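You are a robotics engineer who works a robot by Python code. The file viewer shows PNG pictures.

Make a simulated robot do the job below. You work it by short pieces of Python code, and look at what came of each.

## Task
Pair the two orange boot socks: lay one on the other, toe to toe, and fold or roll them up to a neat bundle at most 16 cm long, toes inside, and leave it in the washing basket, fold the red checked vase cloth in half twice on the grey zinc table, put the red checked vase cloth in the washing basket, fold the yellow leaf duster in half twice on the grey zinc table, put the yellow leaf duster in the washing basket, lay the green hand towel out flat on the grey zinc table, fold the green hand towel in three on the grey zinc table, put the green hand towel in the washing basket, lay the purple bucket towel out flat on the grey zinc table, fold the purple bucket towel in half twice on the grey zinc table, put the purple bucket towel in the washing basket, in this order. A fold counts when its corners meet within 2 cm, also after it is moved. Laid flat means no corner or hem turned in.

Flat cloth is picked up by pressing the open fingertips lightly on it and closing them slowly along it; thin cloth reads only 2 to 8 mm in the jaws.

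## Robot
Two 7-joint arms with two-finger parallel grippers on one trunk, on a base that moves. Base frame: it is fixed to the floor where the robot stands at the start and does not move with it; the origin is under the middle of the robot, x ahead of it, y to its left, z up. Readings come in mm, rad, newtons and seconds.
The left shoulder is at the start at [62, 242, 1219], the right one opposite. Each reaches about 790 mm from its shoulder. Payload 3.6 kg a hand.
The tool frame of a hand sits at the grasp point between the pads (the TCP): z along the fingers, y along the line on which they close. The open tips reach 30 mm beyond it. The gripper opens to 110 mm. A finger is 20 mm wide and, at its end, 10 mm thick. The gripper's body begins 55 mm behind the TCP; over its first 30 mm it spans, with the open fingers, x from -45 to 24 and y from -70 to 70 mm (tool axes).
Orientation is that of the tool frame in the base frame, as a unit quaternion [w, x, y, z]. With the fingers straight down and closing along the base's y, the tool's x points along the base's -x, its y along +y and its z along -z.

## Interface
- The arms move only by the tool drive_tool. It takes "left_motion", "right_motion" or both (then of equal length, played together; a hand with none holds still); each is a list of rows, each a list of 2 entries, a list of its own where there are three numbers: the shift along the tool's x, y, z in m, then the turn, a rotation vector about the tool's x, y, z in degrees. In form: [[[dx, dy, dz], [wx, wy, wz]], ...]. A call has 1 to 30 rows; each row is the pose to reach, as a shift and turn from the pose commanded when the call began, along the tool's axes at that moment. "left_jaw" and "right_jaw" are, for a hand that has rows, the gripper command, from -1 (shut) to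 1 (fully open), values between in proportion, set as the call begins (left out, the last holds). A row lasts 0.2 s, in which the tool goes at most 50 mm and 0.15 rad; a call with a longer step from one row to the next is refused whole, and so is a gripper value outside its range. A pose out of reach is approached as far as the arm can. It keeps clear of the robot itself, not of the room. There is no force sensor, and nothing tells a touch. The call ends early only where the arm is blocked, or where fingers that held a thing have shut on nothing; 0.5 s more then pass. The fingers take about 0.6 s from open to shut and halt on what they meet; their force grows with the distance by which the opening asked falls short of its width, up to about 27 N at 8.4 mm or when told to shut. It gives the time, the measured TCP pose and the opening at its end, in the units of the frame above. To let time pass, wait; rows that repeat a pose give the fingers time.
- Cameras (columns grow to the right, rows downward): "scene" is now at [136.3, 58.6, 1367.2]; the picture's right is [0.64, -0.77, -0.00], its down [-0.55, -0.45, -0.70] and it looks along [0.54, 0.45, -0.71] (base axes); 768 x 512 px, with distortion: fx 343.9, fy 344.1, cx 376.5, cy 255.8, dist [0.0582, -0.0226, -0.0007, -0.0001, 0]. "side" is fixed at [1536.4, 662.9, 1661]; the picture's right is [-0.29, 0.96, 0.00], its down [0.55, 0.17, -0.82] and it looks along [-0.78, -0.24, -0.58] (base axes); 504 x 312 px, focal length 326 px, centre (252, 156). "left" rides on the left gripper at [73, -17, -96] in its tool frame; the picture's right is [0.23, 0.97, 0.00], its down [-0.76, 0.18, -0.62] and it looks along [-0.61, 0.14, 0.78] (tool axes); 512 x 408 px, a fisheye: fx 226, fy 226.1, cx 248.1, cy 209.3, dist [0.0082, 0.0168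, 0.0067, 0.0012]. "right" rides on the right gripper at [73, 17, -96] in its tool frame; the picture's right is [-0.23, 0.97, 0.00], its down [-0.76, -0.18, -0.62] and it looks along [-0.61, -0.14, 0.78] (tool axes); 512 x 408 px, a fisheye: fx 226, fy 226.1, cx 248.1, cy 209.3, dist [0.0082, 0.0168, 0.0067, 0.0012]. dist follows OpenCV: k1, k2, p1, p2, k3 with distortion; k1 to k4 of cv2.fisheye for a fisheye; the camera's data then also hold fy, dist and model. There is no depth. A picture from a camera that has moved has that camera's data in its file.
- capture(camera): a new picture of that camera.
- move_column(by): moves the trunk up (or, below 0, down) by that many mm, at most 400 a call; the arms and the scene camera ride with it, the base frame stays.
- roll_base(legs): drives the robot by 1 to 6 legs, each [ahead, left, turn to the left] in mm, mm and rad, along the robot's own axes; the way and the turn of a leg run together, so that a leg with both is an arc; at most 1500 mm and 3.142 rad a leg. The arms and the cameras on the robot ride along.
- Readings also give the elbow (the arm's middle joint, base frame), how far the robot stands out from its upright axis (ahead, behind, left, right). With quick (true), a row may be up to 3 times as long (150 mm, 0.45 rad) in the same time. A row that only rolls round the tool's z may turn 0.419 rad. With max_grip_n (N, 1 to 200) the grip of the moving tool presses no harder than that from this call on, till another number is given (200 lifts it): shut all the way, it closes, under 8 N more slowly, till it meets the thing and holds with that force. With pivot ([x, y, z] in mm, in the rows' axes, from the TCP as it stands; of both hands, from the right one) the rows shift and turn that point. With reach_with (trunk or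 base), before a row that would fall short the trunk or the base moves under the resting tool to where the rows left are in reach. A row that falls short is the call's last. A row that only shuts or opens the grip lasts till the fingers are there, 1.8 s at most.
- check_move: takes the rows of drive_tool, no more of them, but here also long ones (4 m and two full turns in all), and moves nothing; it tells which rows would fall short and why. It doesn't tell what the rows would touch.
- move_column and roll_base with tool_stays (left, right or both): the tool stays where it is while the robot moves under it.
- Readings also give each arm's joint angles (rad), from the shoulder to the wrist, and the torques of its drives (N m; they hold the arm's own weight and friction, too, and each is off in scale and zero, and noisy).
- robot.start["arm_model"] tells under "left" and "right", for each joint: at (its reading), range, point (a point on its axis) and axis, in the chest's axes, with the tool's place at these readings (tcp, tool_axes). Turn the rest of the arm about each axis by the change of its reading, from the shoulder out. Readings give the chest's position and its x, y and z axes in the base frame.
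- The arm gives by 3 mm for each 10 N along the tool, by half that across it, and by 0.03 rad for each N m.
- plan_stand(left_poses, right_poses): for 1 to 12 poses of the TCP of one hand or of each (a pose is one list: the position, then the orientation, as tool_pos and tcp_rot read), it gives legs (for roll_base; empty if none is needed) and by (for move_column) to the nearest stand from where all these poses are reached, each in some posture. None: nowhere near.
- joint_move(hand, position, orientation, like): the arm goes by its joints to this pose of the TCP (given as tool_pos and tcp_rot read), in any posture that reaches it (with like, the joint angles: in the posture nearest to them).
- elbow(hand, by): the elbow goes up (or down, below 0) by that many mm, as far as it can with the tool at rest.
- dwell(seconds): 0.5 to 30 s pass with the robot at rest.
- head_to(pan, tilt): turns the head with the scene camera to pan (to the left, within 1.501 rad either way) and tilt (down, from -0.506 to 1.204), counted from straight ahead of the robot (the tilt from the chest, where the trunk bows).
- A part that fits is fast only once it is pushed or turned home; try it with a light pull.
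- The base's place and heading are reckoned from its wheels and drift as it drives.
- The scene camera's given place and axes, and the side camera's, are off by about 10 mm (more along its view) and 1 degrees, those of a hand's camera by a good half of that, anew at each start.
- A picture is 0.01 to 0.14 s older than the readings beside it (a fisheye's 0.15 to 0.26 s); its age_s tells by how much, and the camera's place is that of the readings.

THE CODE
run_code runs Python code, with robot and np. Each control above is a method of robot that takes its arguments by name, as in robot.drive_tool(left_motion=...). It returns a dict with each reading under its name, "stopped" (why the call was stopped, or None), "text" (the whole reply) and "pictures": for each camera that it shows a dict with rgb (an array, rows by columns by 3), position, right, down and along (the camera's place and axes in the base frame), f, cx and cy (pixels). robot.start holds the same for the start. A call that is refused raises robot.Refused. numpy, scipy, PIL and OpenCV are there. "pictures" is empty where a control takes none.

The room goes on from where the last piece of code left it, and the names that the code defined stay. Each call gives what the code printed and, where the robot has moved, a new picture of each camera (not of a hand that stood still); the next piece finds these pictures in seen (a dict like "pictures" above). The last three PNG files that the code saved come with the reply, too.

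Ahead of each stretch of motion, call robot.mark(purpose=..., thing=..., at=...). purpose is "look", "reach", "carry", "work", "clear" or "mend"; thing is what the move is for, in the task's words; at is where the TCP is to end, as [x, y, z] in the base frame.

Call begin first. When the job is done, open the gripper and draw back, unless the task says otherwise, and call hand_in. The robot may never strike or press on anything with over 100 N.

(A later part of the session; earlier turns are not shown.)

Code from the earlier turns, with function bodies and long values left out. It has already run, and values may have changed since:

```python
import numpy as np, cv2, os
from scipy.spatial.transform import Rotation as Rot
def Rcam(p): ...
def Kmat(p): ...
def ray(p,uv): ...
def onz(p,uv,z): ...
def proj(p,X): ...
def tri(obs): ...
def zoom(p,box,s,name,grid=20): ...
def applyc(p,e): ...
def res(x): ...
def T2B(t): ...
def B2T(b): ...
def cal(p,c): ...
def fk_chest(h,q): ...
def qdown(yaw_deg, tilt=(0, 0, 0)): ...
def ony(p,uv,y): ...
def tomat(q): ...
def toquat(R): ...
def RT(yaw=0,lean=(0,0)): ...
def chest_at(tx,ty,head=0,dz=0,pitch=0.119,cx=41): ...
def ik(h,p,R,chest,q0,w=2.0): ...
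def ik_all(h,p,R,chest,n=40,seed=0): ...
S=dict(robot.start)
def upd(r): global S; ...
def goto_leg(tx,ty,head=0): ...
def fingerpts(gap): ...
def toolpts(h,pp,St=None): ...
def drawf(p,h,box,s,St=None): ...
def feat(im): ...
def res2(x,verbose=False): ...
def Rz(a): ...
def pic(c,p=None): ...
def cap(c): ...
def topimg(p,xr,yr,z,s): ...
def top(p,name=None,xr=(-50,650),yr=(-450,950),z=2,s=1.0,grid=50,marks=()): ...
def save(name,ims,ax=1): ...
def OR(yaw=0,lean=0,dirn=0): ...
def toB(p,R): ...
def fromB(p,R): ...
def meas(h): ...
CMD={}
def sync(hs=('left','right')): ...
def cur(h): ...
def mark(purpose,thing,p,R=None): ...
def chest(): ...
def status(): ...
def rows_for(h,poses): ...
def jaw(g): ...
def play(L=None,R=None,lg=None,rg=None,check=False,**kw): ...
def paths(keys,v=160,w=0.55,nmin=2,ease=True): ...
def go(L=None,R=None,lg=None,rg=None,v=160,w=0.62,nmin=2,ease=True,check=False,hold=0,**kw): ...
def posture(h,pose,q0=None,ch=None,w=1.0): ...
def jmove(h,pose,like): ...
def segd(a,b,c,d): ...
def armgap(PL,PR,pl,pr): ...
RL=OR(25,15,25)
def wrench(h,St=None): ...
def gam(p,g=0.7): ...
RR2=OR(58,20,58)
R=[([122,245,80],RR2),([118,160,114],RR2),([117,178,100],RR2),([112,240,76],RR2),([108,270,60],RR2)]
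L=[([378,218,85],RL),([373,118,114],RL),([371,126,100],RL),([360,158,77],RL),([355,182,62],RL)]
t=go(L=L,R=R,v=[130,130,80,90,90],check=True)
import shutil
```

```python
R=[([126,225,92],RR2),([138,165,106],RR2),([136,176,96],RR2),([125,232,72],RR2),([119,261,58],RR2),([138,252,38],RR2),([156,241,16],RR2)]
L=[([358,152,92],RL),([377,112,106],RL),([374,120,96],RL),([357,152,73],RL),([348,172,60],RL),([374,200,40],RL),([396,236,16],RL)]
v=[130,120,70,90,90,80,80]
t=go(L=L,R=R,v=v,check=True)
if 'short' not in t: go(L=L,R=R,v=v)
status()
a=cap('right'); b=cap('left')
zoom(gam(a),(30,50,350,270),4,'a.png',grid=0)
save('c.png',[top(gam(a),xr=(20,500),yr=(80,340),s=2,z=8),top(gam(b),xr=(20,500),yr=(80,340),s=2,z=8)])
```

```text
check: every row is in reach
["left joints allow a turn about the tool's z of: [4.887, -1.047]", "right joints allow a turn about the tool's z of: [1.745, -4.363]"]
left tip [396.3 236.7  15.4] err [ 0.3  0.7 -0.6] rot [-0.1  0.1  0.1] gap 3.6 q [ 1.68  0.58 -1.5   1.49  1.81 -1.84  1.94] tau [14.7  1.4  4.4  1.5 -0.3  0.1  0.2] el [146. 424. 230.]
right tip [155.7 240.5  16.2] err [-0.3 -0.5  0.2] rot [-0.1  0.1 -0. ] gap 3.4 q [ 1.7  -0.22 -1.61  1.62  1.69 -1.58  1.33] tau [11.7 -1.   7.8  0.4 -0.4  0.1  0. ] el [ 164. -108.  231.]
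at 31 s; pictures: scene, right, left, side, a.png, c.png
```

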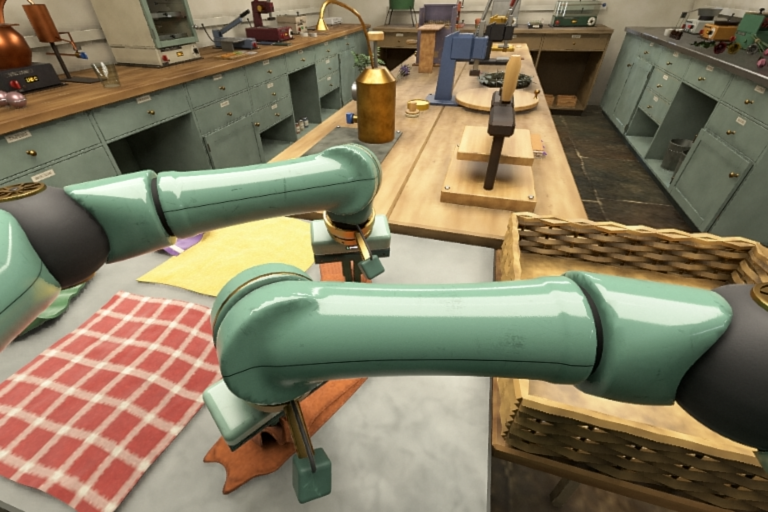

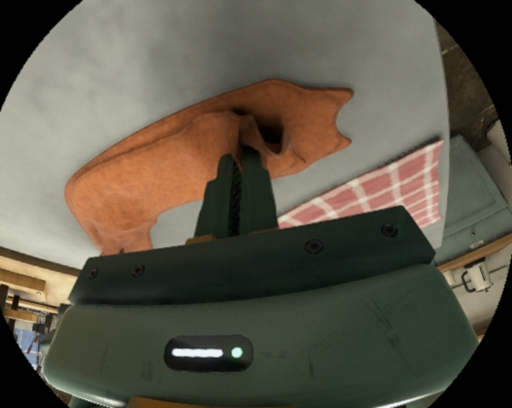

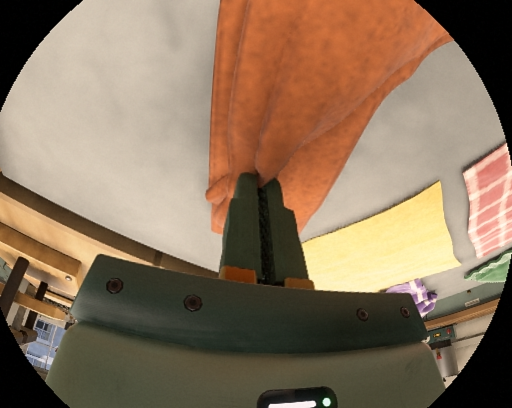

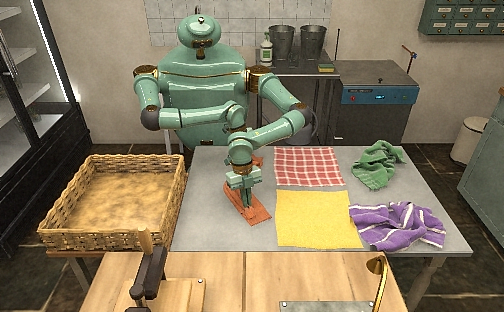

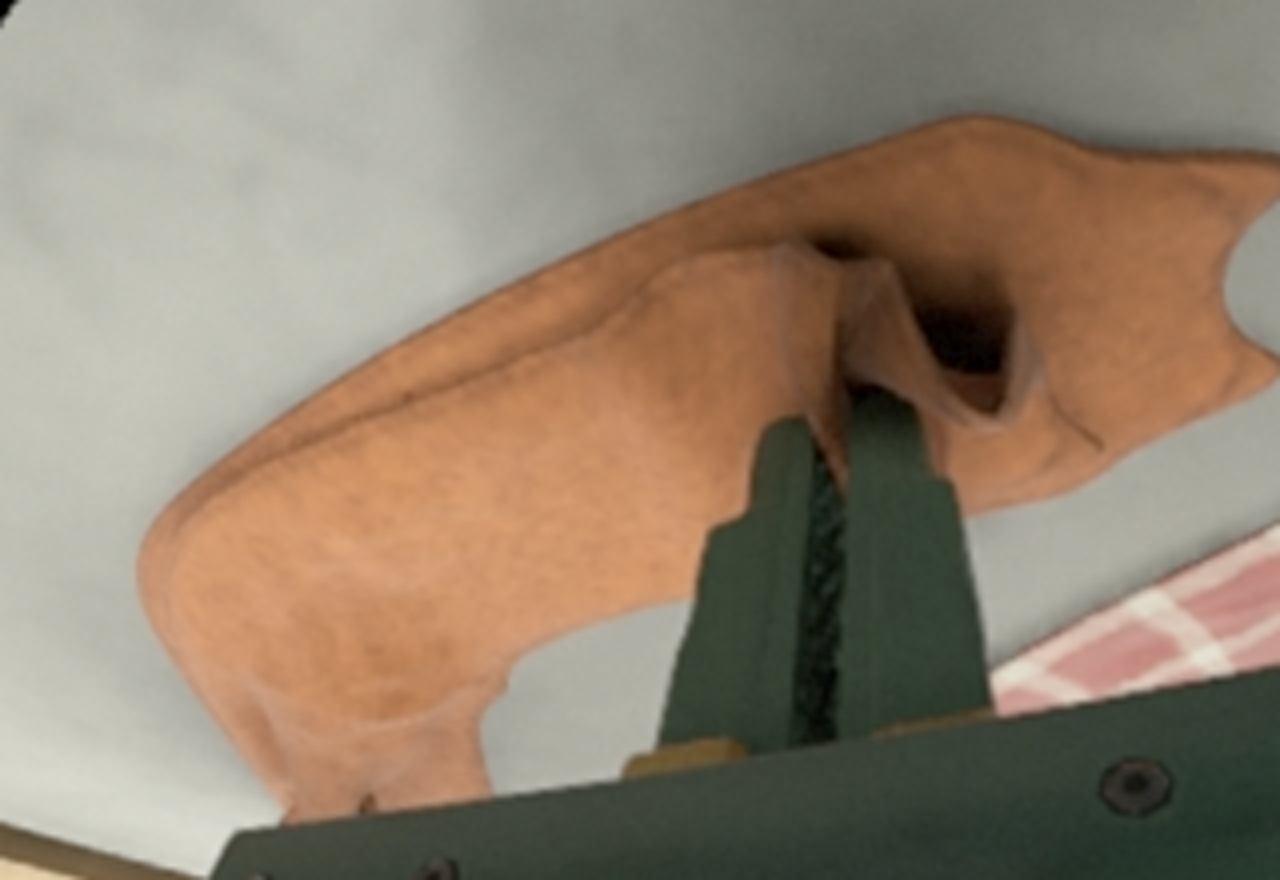

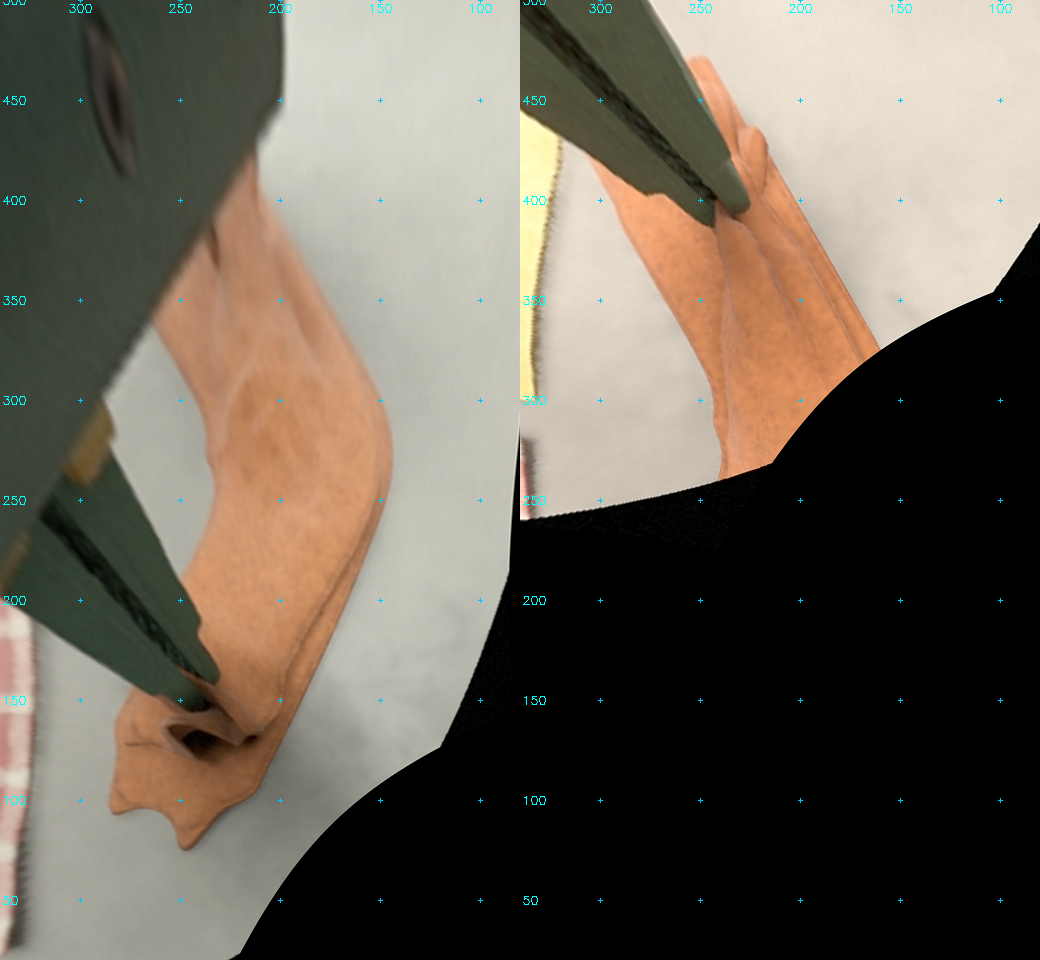

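```python
mark('carry','orange boot socks',[136,248,9],RR2)
ax=np.array([np.cos(np.radians(-28)),np.sin(np.radians(-28)),0]); c0=np.array([156,238,8.5])
go(L=[([397,248,8.5],RL)],R=[(c0,RR2)],v=50)
for g in (17,31,45):
    play(L=[([397,248,8.5],RL)],R=[(c0-ax*(g-3.5)/2,RR2)],lg=min(g,42),rg=g)
status()
a=cap('right'); b=cap('left')
zoom(gam(a),(30,50,370,270),3,'a.png',grid=0)
save('c.png',[top(gam(a),xr=(20,500),yr=(80,340),s=2,z=8),top(gam(b),xr=(20,500),yr=(80,340),s=2,z=8)])
```

```text
["left joints allow a turn about the tool's z of: [4.887, -1.047]", "right joints allow a turn about the tool's z of: [1.745, -4.189]"]
["left joints allow a turn about the tool's z of: [4.887, -1.047]", "right joints allow a turn about the tool's z of: [1.571, -4.363]"]
["left joints allow a turn about the tool's z of: [4.887, -1.047]", "right joints allow a turn about the tool's z of: [1.571, -4.363]"]
["left joints allow a turn about the tool's z of: [4.887, -1.047]", "right joints allow a turn about the tool's z of: [1.571, -4.363]"]
left tip [396.9 247.7   8.8] err [-0.1 -0.3  0.3] rot [-0.1  0.2  0.1] gap 41.6 q [ 1.65  0.6  -1.47  1.49  1.78 -1.84  1.91] tau [14.4  0.8  4.3  1.9 -0.2  0.   0.1] el [142. 430. 223.]
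right tip [138.6 247.5   8.6] err [ 0.9 -0.3  0.1] rot [-0.1 -0.2  0. ] gap 45.2 q [ 1.67 -0.26 -1.62  1.63  1.66 -1.6   1.39] tau [10.4 -1.9  7.5  0.6 -0.2  0.3 -0. ] el [160. -98. 224.]
at 35 s; pictures: scene, right, left, side, a.png, c.png
```

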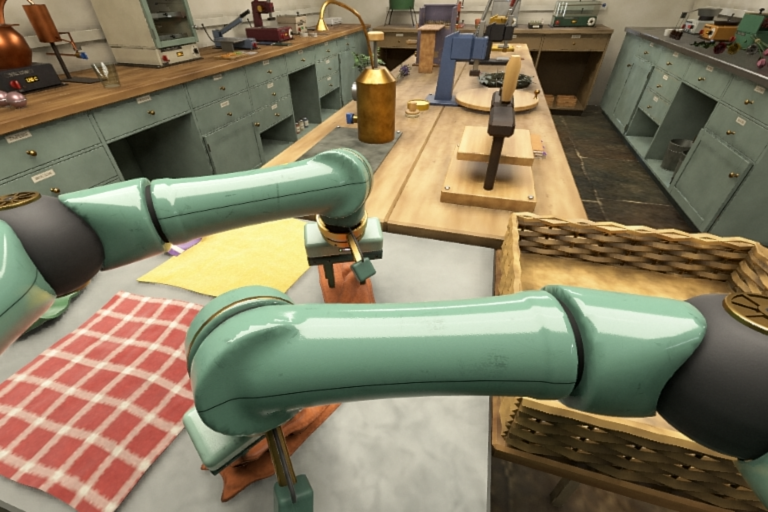

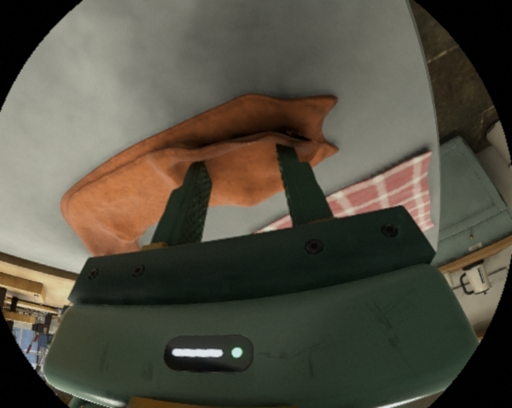

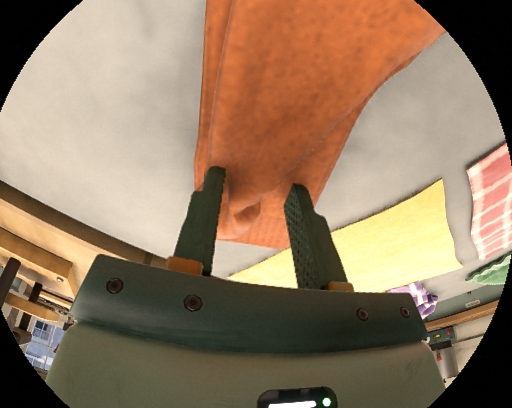

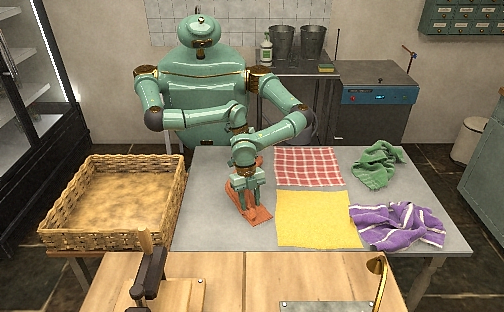

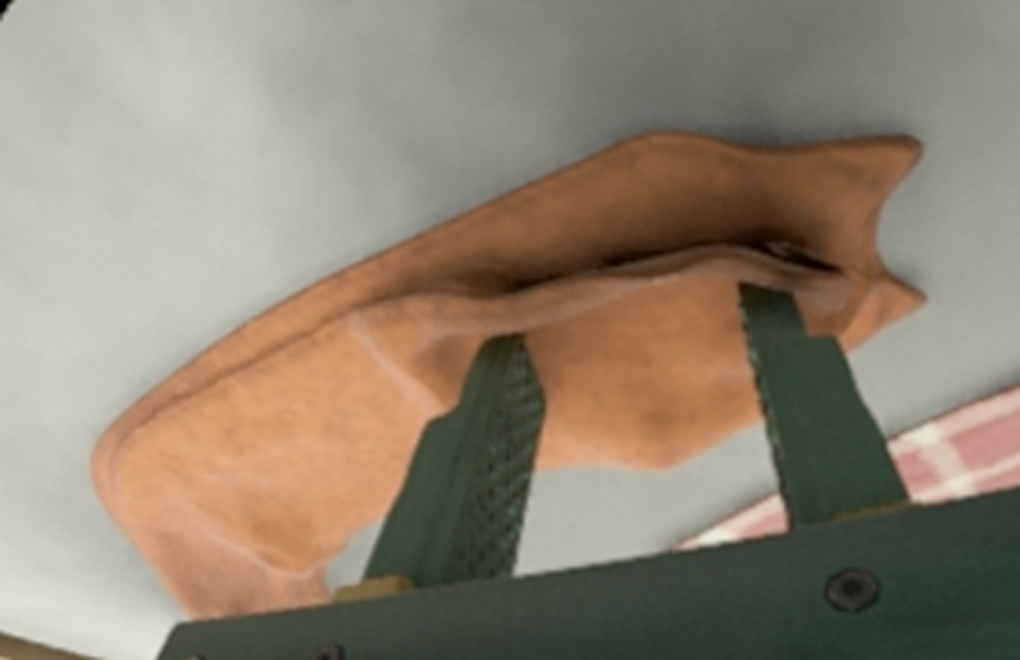

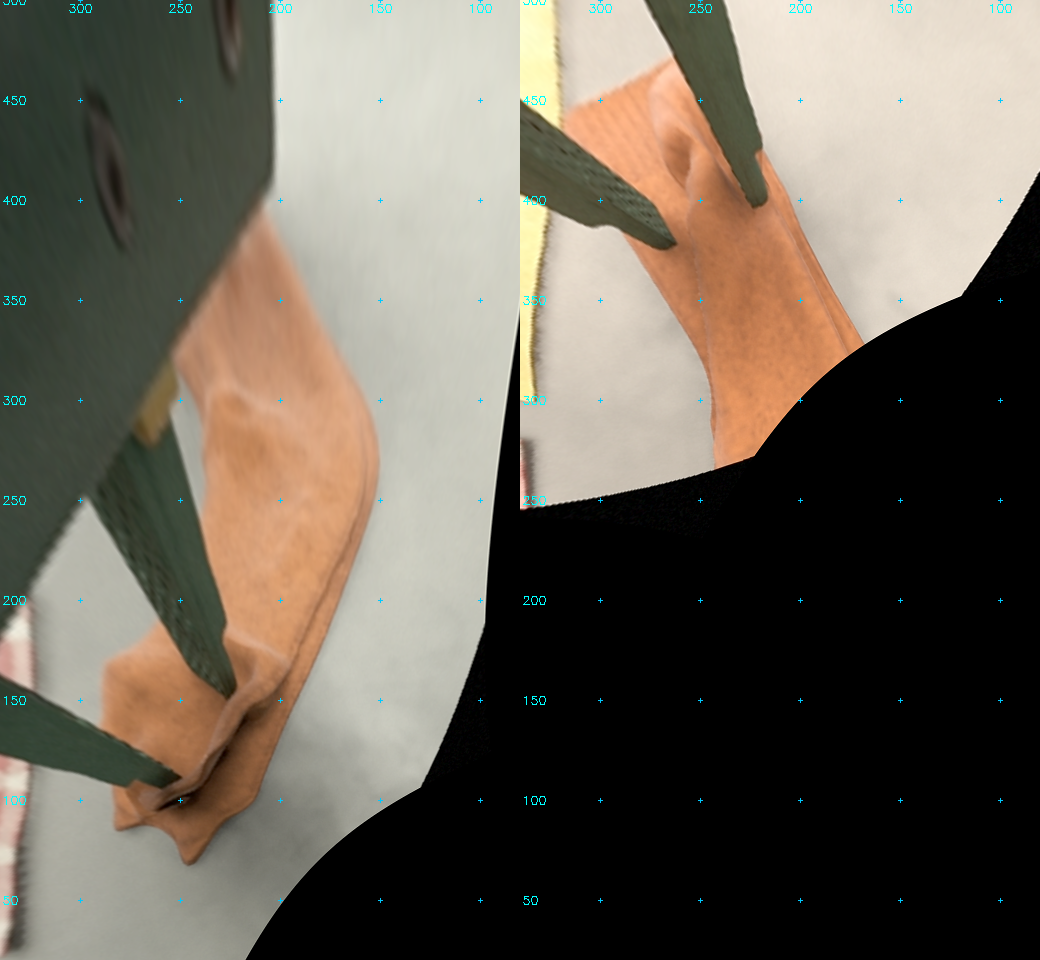

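```python
_play=play
def play(L=None,R=None,lg=None,rg=None,check=False,**kw):
    n=max(len(L or []),len(R or [])); P={}
    if L or lg is not None: P['left']=list(L or [cur('left')])
    if R or rg is not None: P['right']=list(R or [cur('right')])
    n=max(n,1)
    for h in P: P[h]+= [P[h][-1]]*(n-len(P[h]))
    if check:
        st=max(1,int(np.ceil(n/30))); idx=list(range(n-1,-1,-st))[::-1]
        t=robot.check_move(**{h+'_motion':rows_for(h,[P[h][i] for i in idx]) for h in P})['text']
        if 'every row' not in t: print('check (%d rows):'%len(idx),t)
        return t
    nc=int(np.ceil(n/30)); b=np.linspace(0,n,nc+1).round().astype(int)
    for i in range(nc):
        a={h+'_motion':rows_for(h,P[h][b[i]:b[i+1]]) for h in P}
        if i==0:
            if lg is not None: a['left_jaw']=jaw(lg)
            if rg is not None: a['right_jaw']=jaw(rg)
        r=upd(robot.drive_tool(**a,**kw))
        extra=[l for l in r['text'].split('\n') if 'joints allow' not in l and not any(l.startswith(k) for k in ('t:','left_','right_','trunk tr','robot x','stands','chest ','head pan'))]
        if extra: print(extra)
        if r['stopped']: sync(list(P)); return False
        for h in P: CMD[h]=toB(*P[h][b[i+1]-1])
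    return True
def cgo(**kw):
    k2={k:v for k,v in kw.items() if k in('L','R','v','w','nmin','ease')}
    t=go(check=True,**k2)
    if 'every row' not in t: raise RuntimeError('would fall short')
    ok=go(**kw)
    if not ok: raise RuntimeError('stopped')
for pose in [([95,260,3],OR(-116)),([95,260,3],OR(-116,15,-26)),([375,232,20],OR(-63,15,207)),([440,268,25],OR(-63,0,207))]:
    q,e,P=posture('left',(np.array(pose[0],float),pose[1]),q0=[1.5,0.9,-1.5,1.8,1.75,-1.8,0.5]); print(q.round(2),round(e,1),P[[3,5]].round(0).tolist())
mark('clear','orange boot socks',[170,-90,190],OR(20))
R=[([138,245,55],RR2),([150,100,140],OR(40,10,58)),([170,-90,190],OR(20))]
L=[([396,250,55],RL),([330,320,120],OR(-25,5,25)),([210,345,130],OR(-90))]
cgo(L=L,R=R,v=[130,220,220],w=0.7)
status()
```

```text
[ 1.56  1.08 -1.49  2.51  2.08 -1.94  0.04] 9.6 [[39.0, 540.0, 222.0], [108.0, 259.0, 222.0]]
[ 1.27  1.19 -1.21  2.51  1.9  -1.82 -0.18] 46.8 [[-0.0, 557.0, 197.0], [107.0, 289.0, 214.0]]
[ 1.65  0.43 -1.38  0.98  2.39 -2.18  0.23] 0.0 [[164.0, 381.0, 225.0], [426.0, 258.0, 233.0]]
[ 1.67  0.39 -1.34  0.85  2.04 -2.01  0.02] 0.0 [[169.0, 368.0, 230.0], [440.0, 268.0, 245.0]]
left tip [209.8 345.5 129.4] err [-0.2  0.5 -0.6] rot [-0.2 -0.1  0.1] gap 41.6 q [ 1.68  1.14 -1.13  2.07  2.63 -2.42  0.3 ] tau [10.3  0.8  4.  -0.3  0.  -0.   0.2] el [ 26. 550. 255.]
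right tip [170.2 -89.7 189.8] err [ 0.2  0.3 -0.2] rot [ 0.1  0.1 -0. ] gap 45.5 q [ 2.26  0.65 -1.59  2.07  2.7  -1.98  1.73] tau [11.7 -1.2  6.1 -3.4 -0.1 -0.   0. ] el [ 102. -370.  382.]
at 39 s; pictures: scene, right, left, side
```

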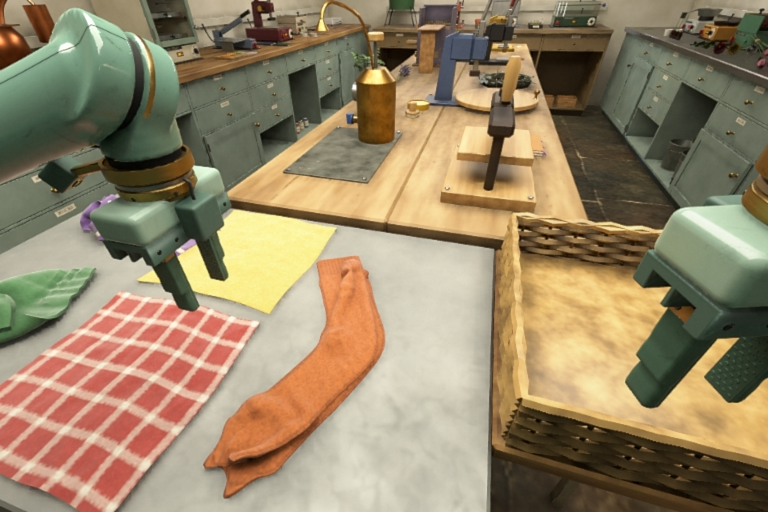

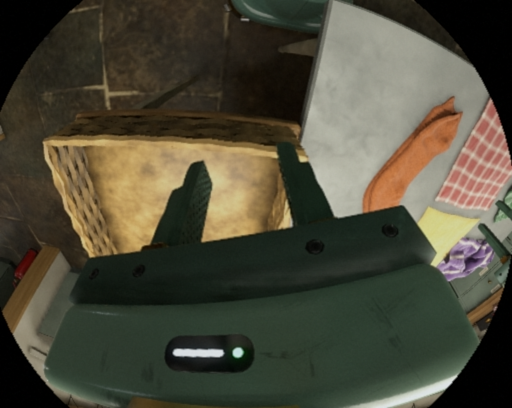

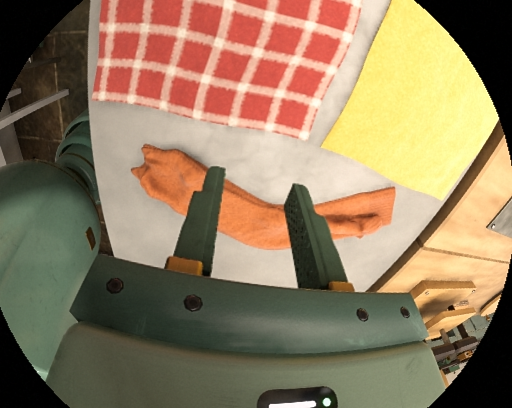

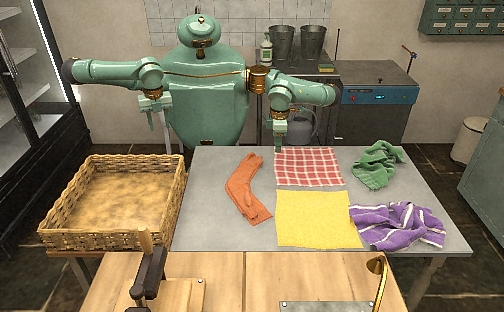

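```python
zoom(gam(seen['scene'],1.2),(190,240,410,510),4,'a.png',grid=0)
zoom(gam(seen['left'],1.2),(120,120,410,270),4,'b.png',grid=0)
save('c.png',[top(gam(pic(c),1.2),xr=(20,500),yr=(100,350),s=2,z=8) for c in('scene','left','side')])
```

```text
at 39 s; pictures: a.png, b.png, c.png
```

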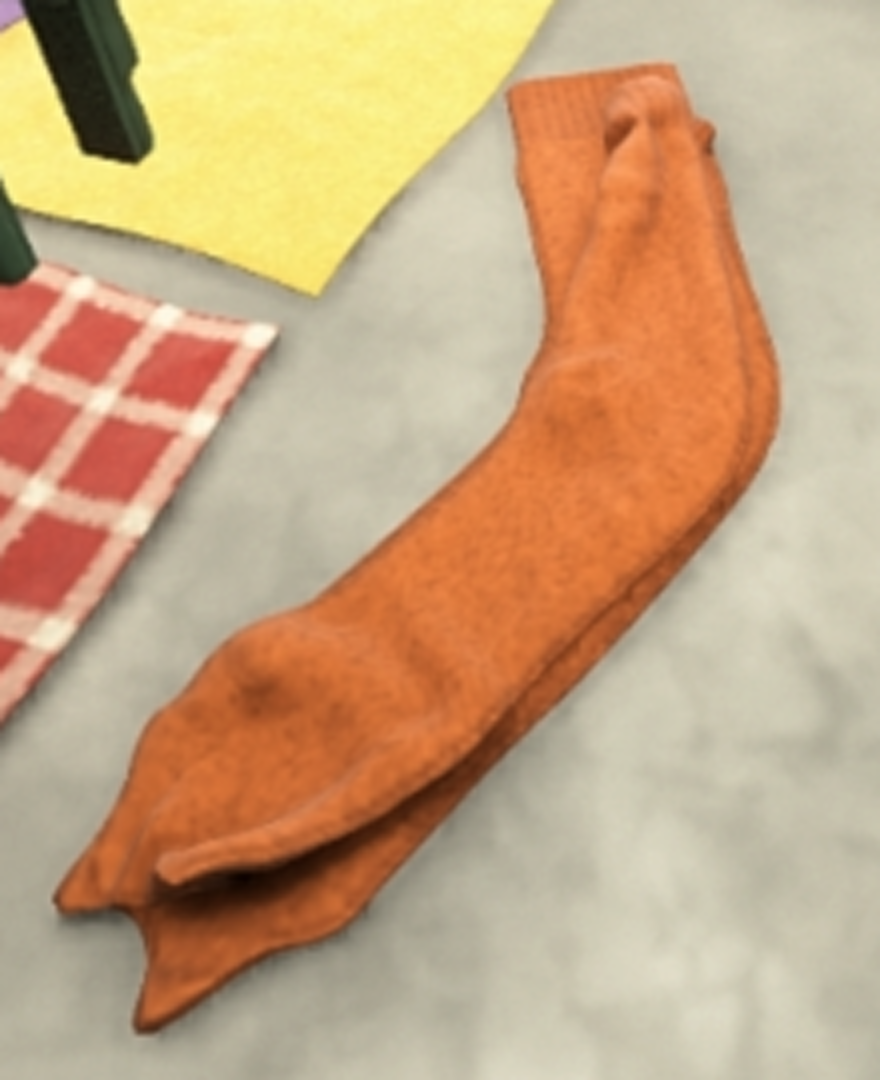

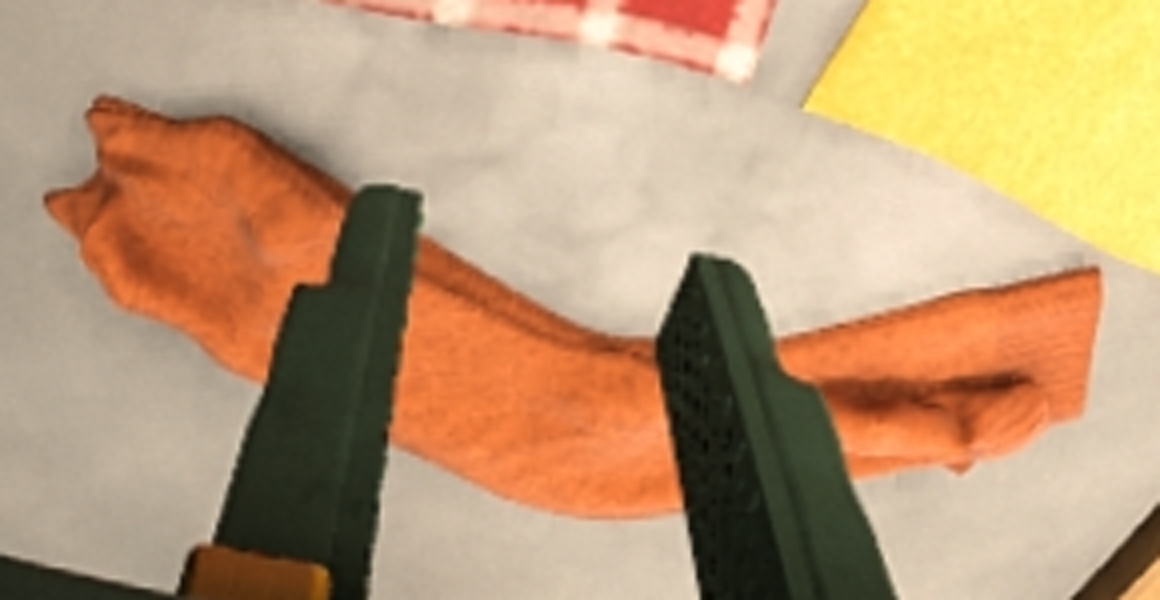

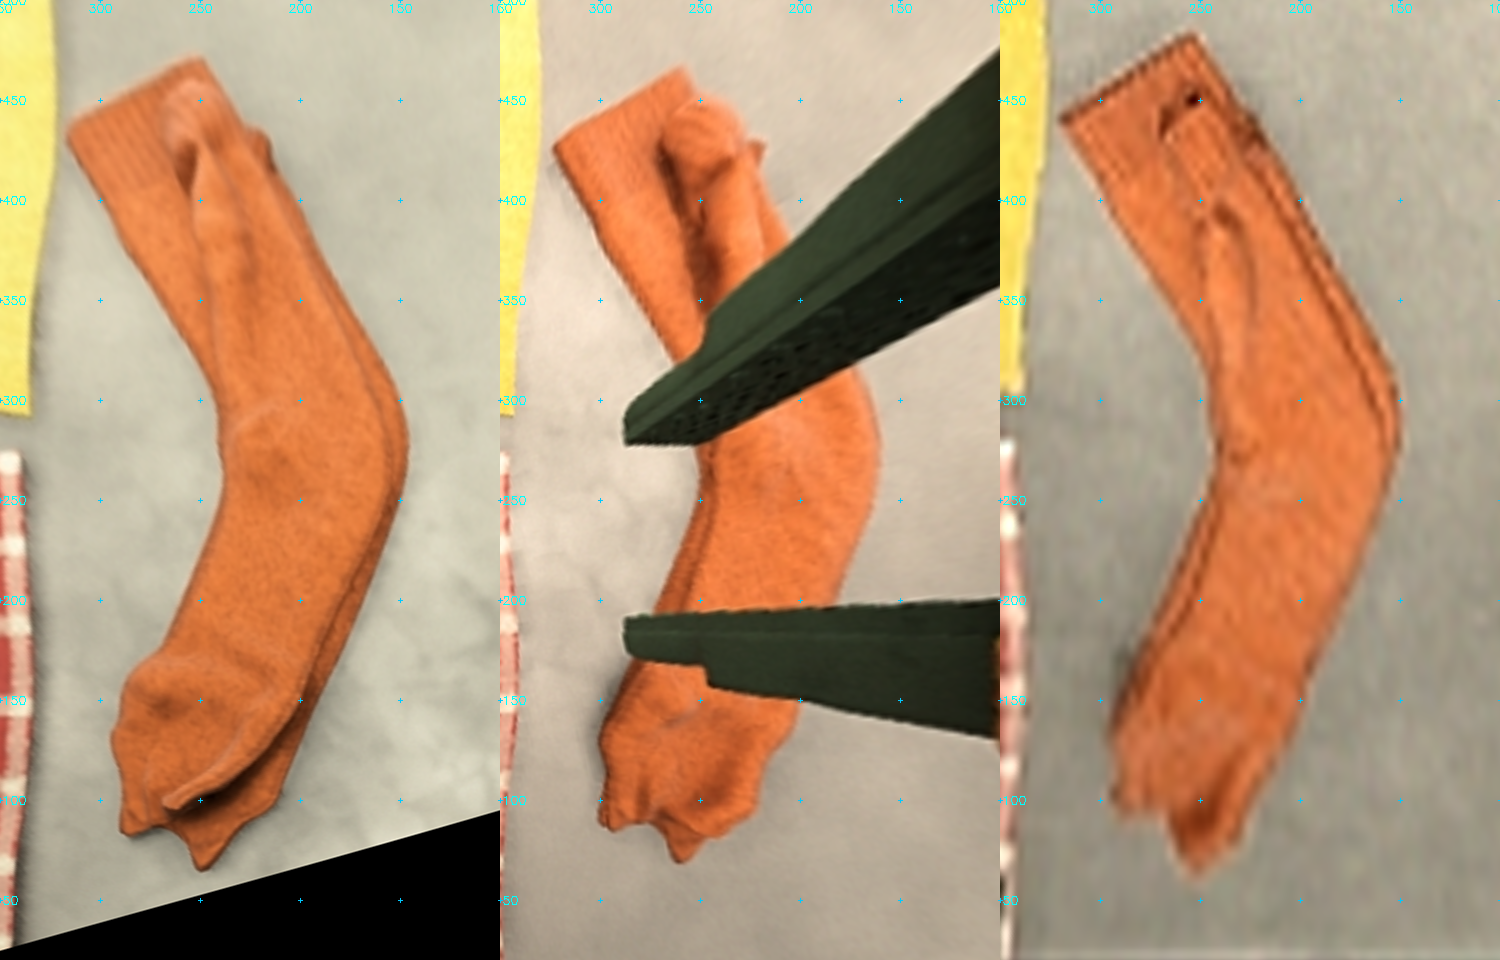

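```python
RC=OR(-152)
mark('mend','orange boot socks',[420,248,10],RC)
cgo(L=[([400,256,70],RC),([418,247,34],RC),([420,247,10],RC)],lg=36,v=[200,110,60],w=0.7)
a=cap('left'); zoom(gam(a,1.1),(130,30,400,280),3,'a.png',grid=0)
status()
```

```text
left tip [420.2 247.2   9.9] err [ 0.2  0.2 -0.1] rot [-0.   0.1  0. ] gap 35.6 q [ 1.45  0.35 -0.93  1.02  1.85 -2.3  -1.31] tau [16.2  1.2  3.   5.4  0.   0.   0.1] el [160. 362. 175.]
right tip [170.4 -89.7 189.7] err [ 0.4  0.3 -0.3] rot [ 0.1  0.1 -0. ] gap 45.5 q [ 2.27  0.64 -1.59  2.07  2.7  -1.99  1.73] tau [11.  -1.2  6.6 -3.1 -0.2  0.1  0. ] el [ 102. -370.  382.]
at 42 s; pictures: scene, left, side, a.png
```

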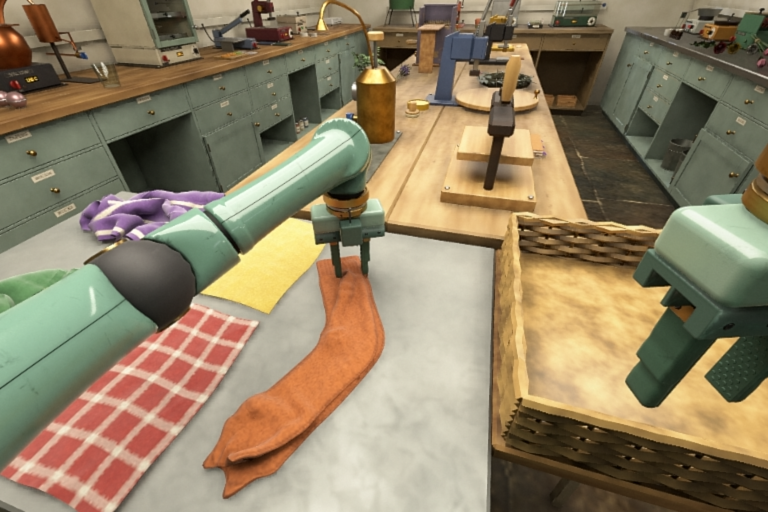

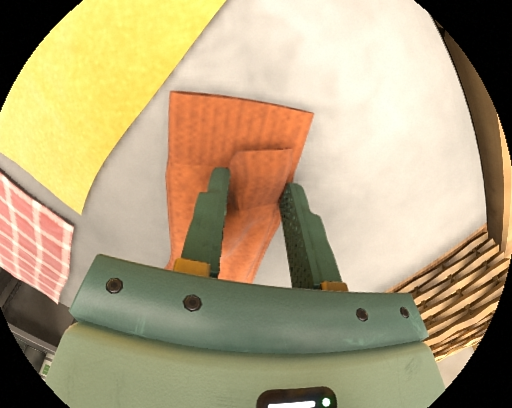

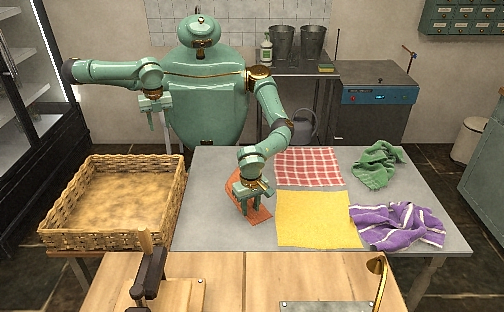

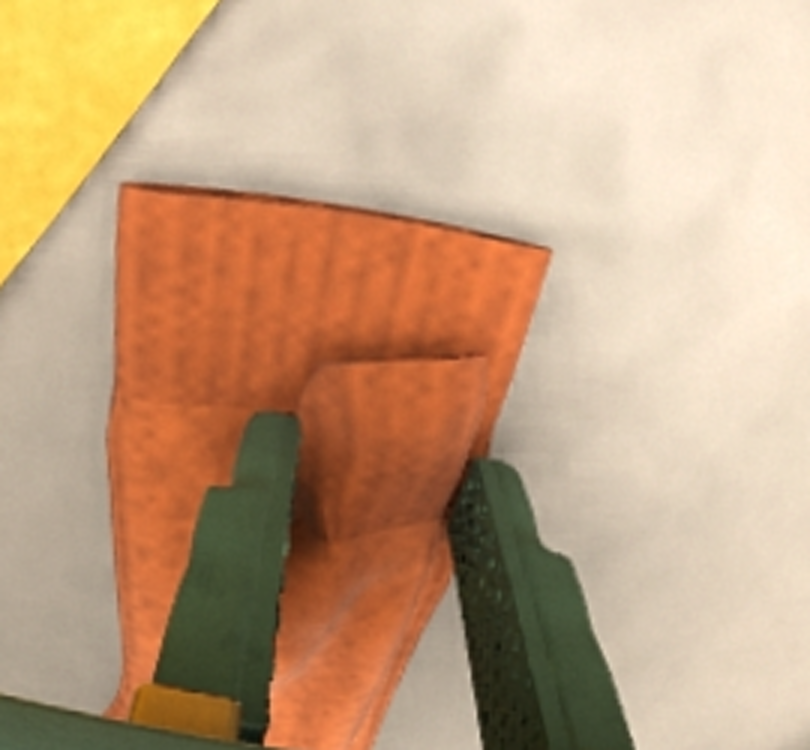

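```python
play(L=[cur('left')]*3,lg=0)
print(S['left_finger_gap'])
cgo(L=[([414,258,42],RC),([408,290,46],RC),([416,280,26],RC),([424,266,13],RC)],v=80)
a=cap('left'); zoom(gam(a,1.1),(130,30,400,280),3,'a.png',grid=0)
status()
```

```text
4.2
left tip [424.2 266.2  12.5] err [ 0.2  0.2 -0.5] rot [ 0.2  0.  -0.1] gap 4.2 q [ 1.45  0.37 -0.91  1.    1.84 -2.3  -1.36] tau [16.8  1.3  3.4  5.8 -0.1  0.2  0.1] el [159. 369. 178.]
right tip [170.4 -89.6 189.8] err [ 0.4  0.4 -0.2] rot [ 0.1  0.1 -0. ] gap 45.5 q [ 2.27  0.64 -1.59  2.07  2.7  -1.99  1.73] tau [10.8 -0.9  6.7 -3.2 -0.2  0.  -0. ] el [ 102. -369.  382.]
at 47 s; pictures: scene, left, side, a.png
```

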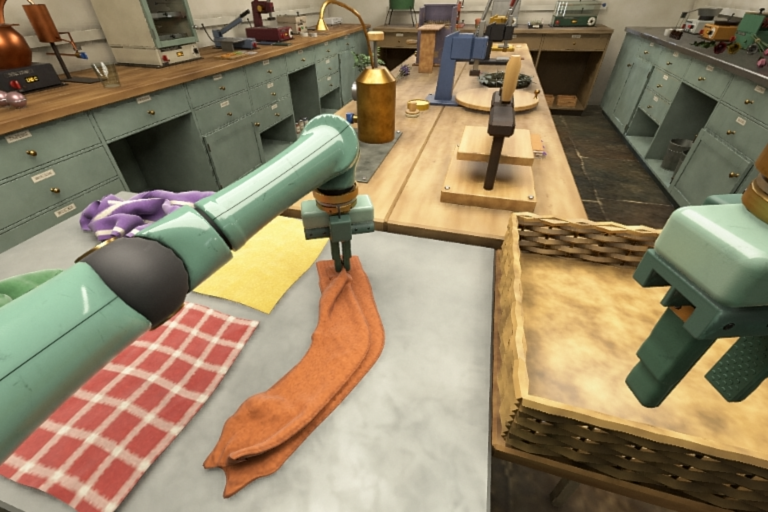

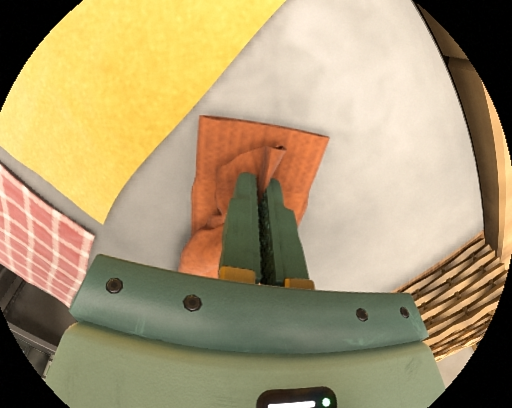

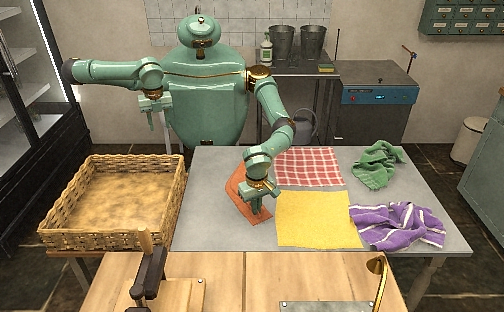

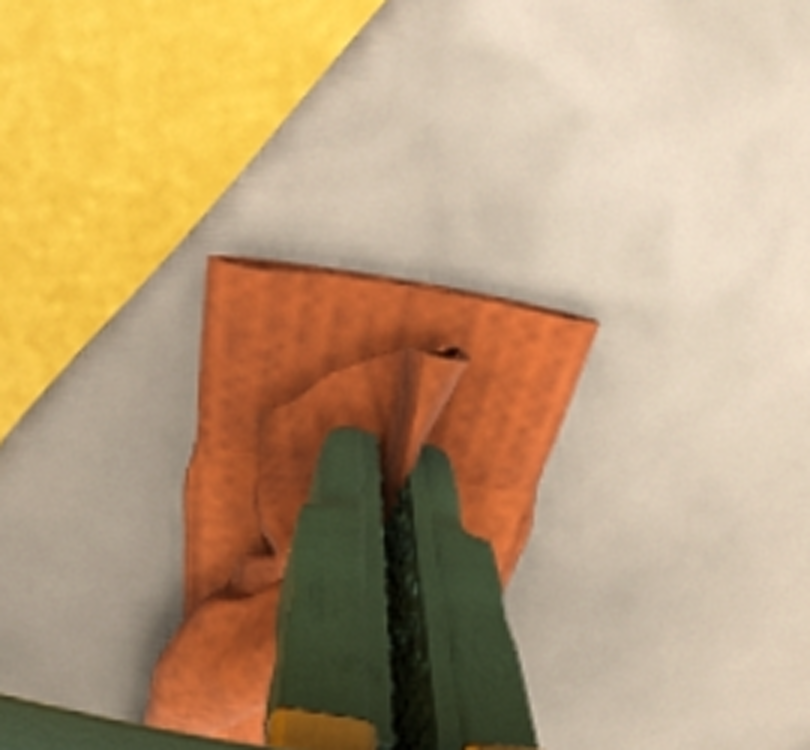

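```python
go(L=[([429,260,9],RC)],v=50)
play(L=[cur('left')],lg=38)
RT1=OR(-116,12,244)
mark('reach','orange boot socks',[104,256,4],RT1)
cgo(L=[([425,260,50],RC),([260,262,95],OR(-135,5,244)),([125,256,75],RT1)],v=[120,220,200])
status()
a=cap('left'); zoom(gam(a,1.1),(90,30,450,280),3,'a.png',grid=0)
save('c.png',[top(gam(cap(c),1.2),xr=(20,500),yr=(100,350),s=2,z=8) for c in('scene','left','side')])
```

```text
left tip [125.1 256.8  75.4] err [0.1 0.8 0.4] rot [ 0.2  0.1 -0.1] gap 38.2 q [ 1.51  1.14 -1.12  2.38  2.46 -2.02 -0.11] tau [8.8 1.6 3.2 0.5 0.1 0.3 0.1] el [ 21. 551. 228.]
right tip [170.3 -89.6 189.7] err [ 0.3  0.4 -0.3] rot [ 0.1  0.1 -0. ] gap 45.5 q [ 2.27  0.64 -1.59  2.06  2.7  -1.99  1.73] tau [11.6 -1.5  6.5 -3.  -0.2  0.1 -0. ] el [ 102. -370.  382.]
at 51 s; pictures: scene, left, side, a.png, c.png
```

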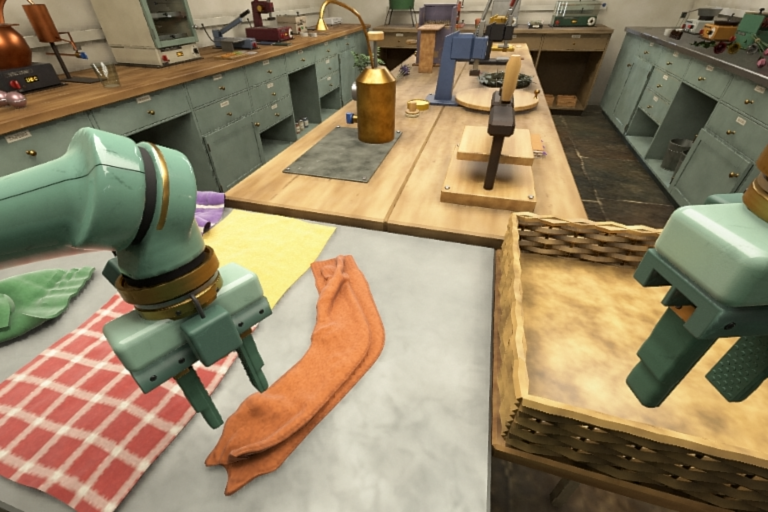

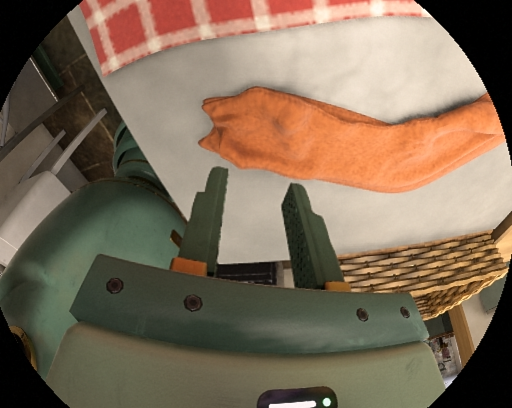

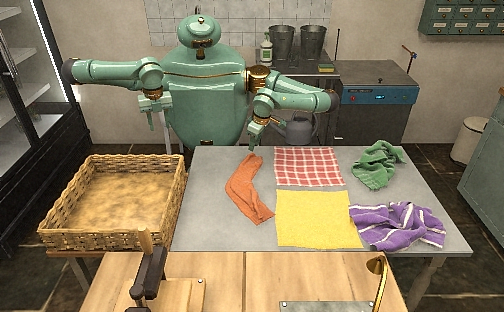

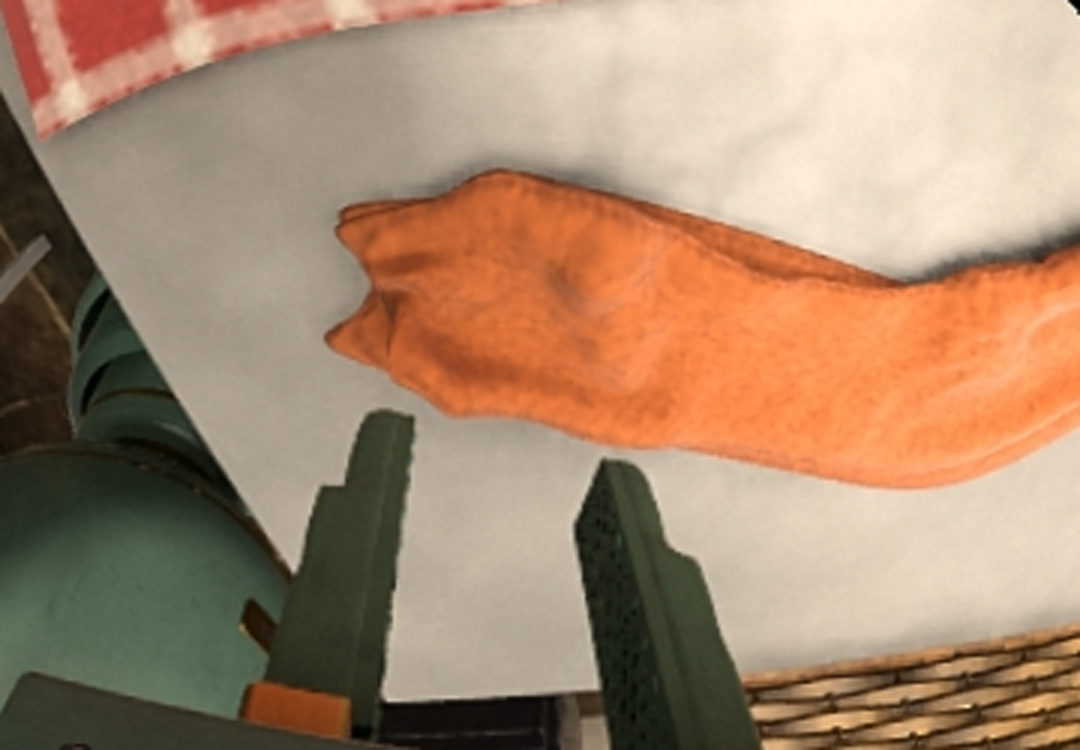

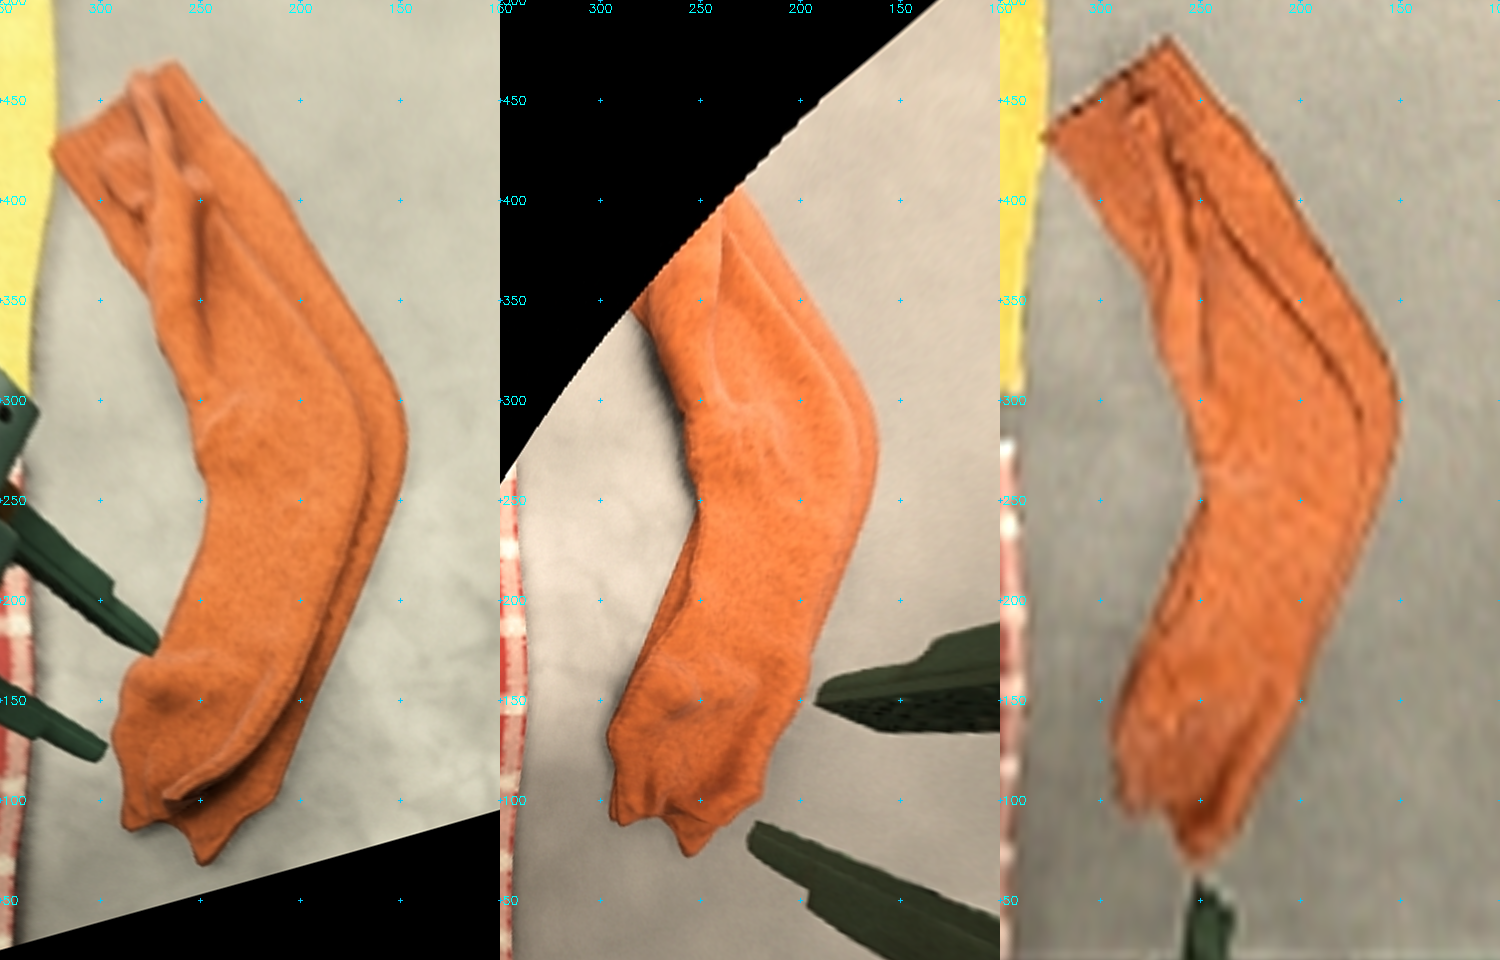

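```python
print(S['t'])
def tilt(R,lean,dirn):
    a=np.radians(dirn); return Rot.from_rotvec(np.array([np.sin(a),-np.cos(a),0])*np.radians(lean)).as_matrix()@R
RT1=tilt(OR(-116,12,244),2.5,-26)
mark('reach','orange boot socks',[116,254,3],RT1)
cgo(L=[([117,254,30],RT1),([116,254,3.5],RT1)],lg=60,v=[110,50])
status()
a=cap('left'); zoom(gam(a,1.1),(110,50,420,270),3,'a.png',grid=0)
```

```text
51.0
left tip [115.9 254.1   5.5] err [-0.1  0.1  2. ] rot [ 0.3  0.3 -0.2] gap 60.1 q [ 1.24  1.18 -1.13  2.44  2.1  -1.83 -0.24] tau [ 7.4  3.8  2.9  1.4 -0.   0.  -0. ] el [  0. 556. 195.]
right tip [170.1 -89.7 190. ] err [0.1 0.3 0. ] rot [ 0.1  0.1 -0. ] gap 45.5 q [ 2.27  0.64 -1.59  2.07  2.7  -1.99  1.73] tau [10.6 -1.   6.6 -3.1 -0.2  0.1 -0.1] el [ 102. -370.  382.]
at 52 s; pictures: scene, left, side, a.png
```

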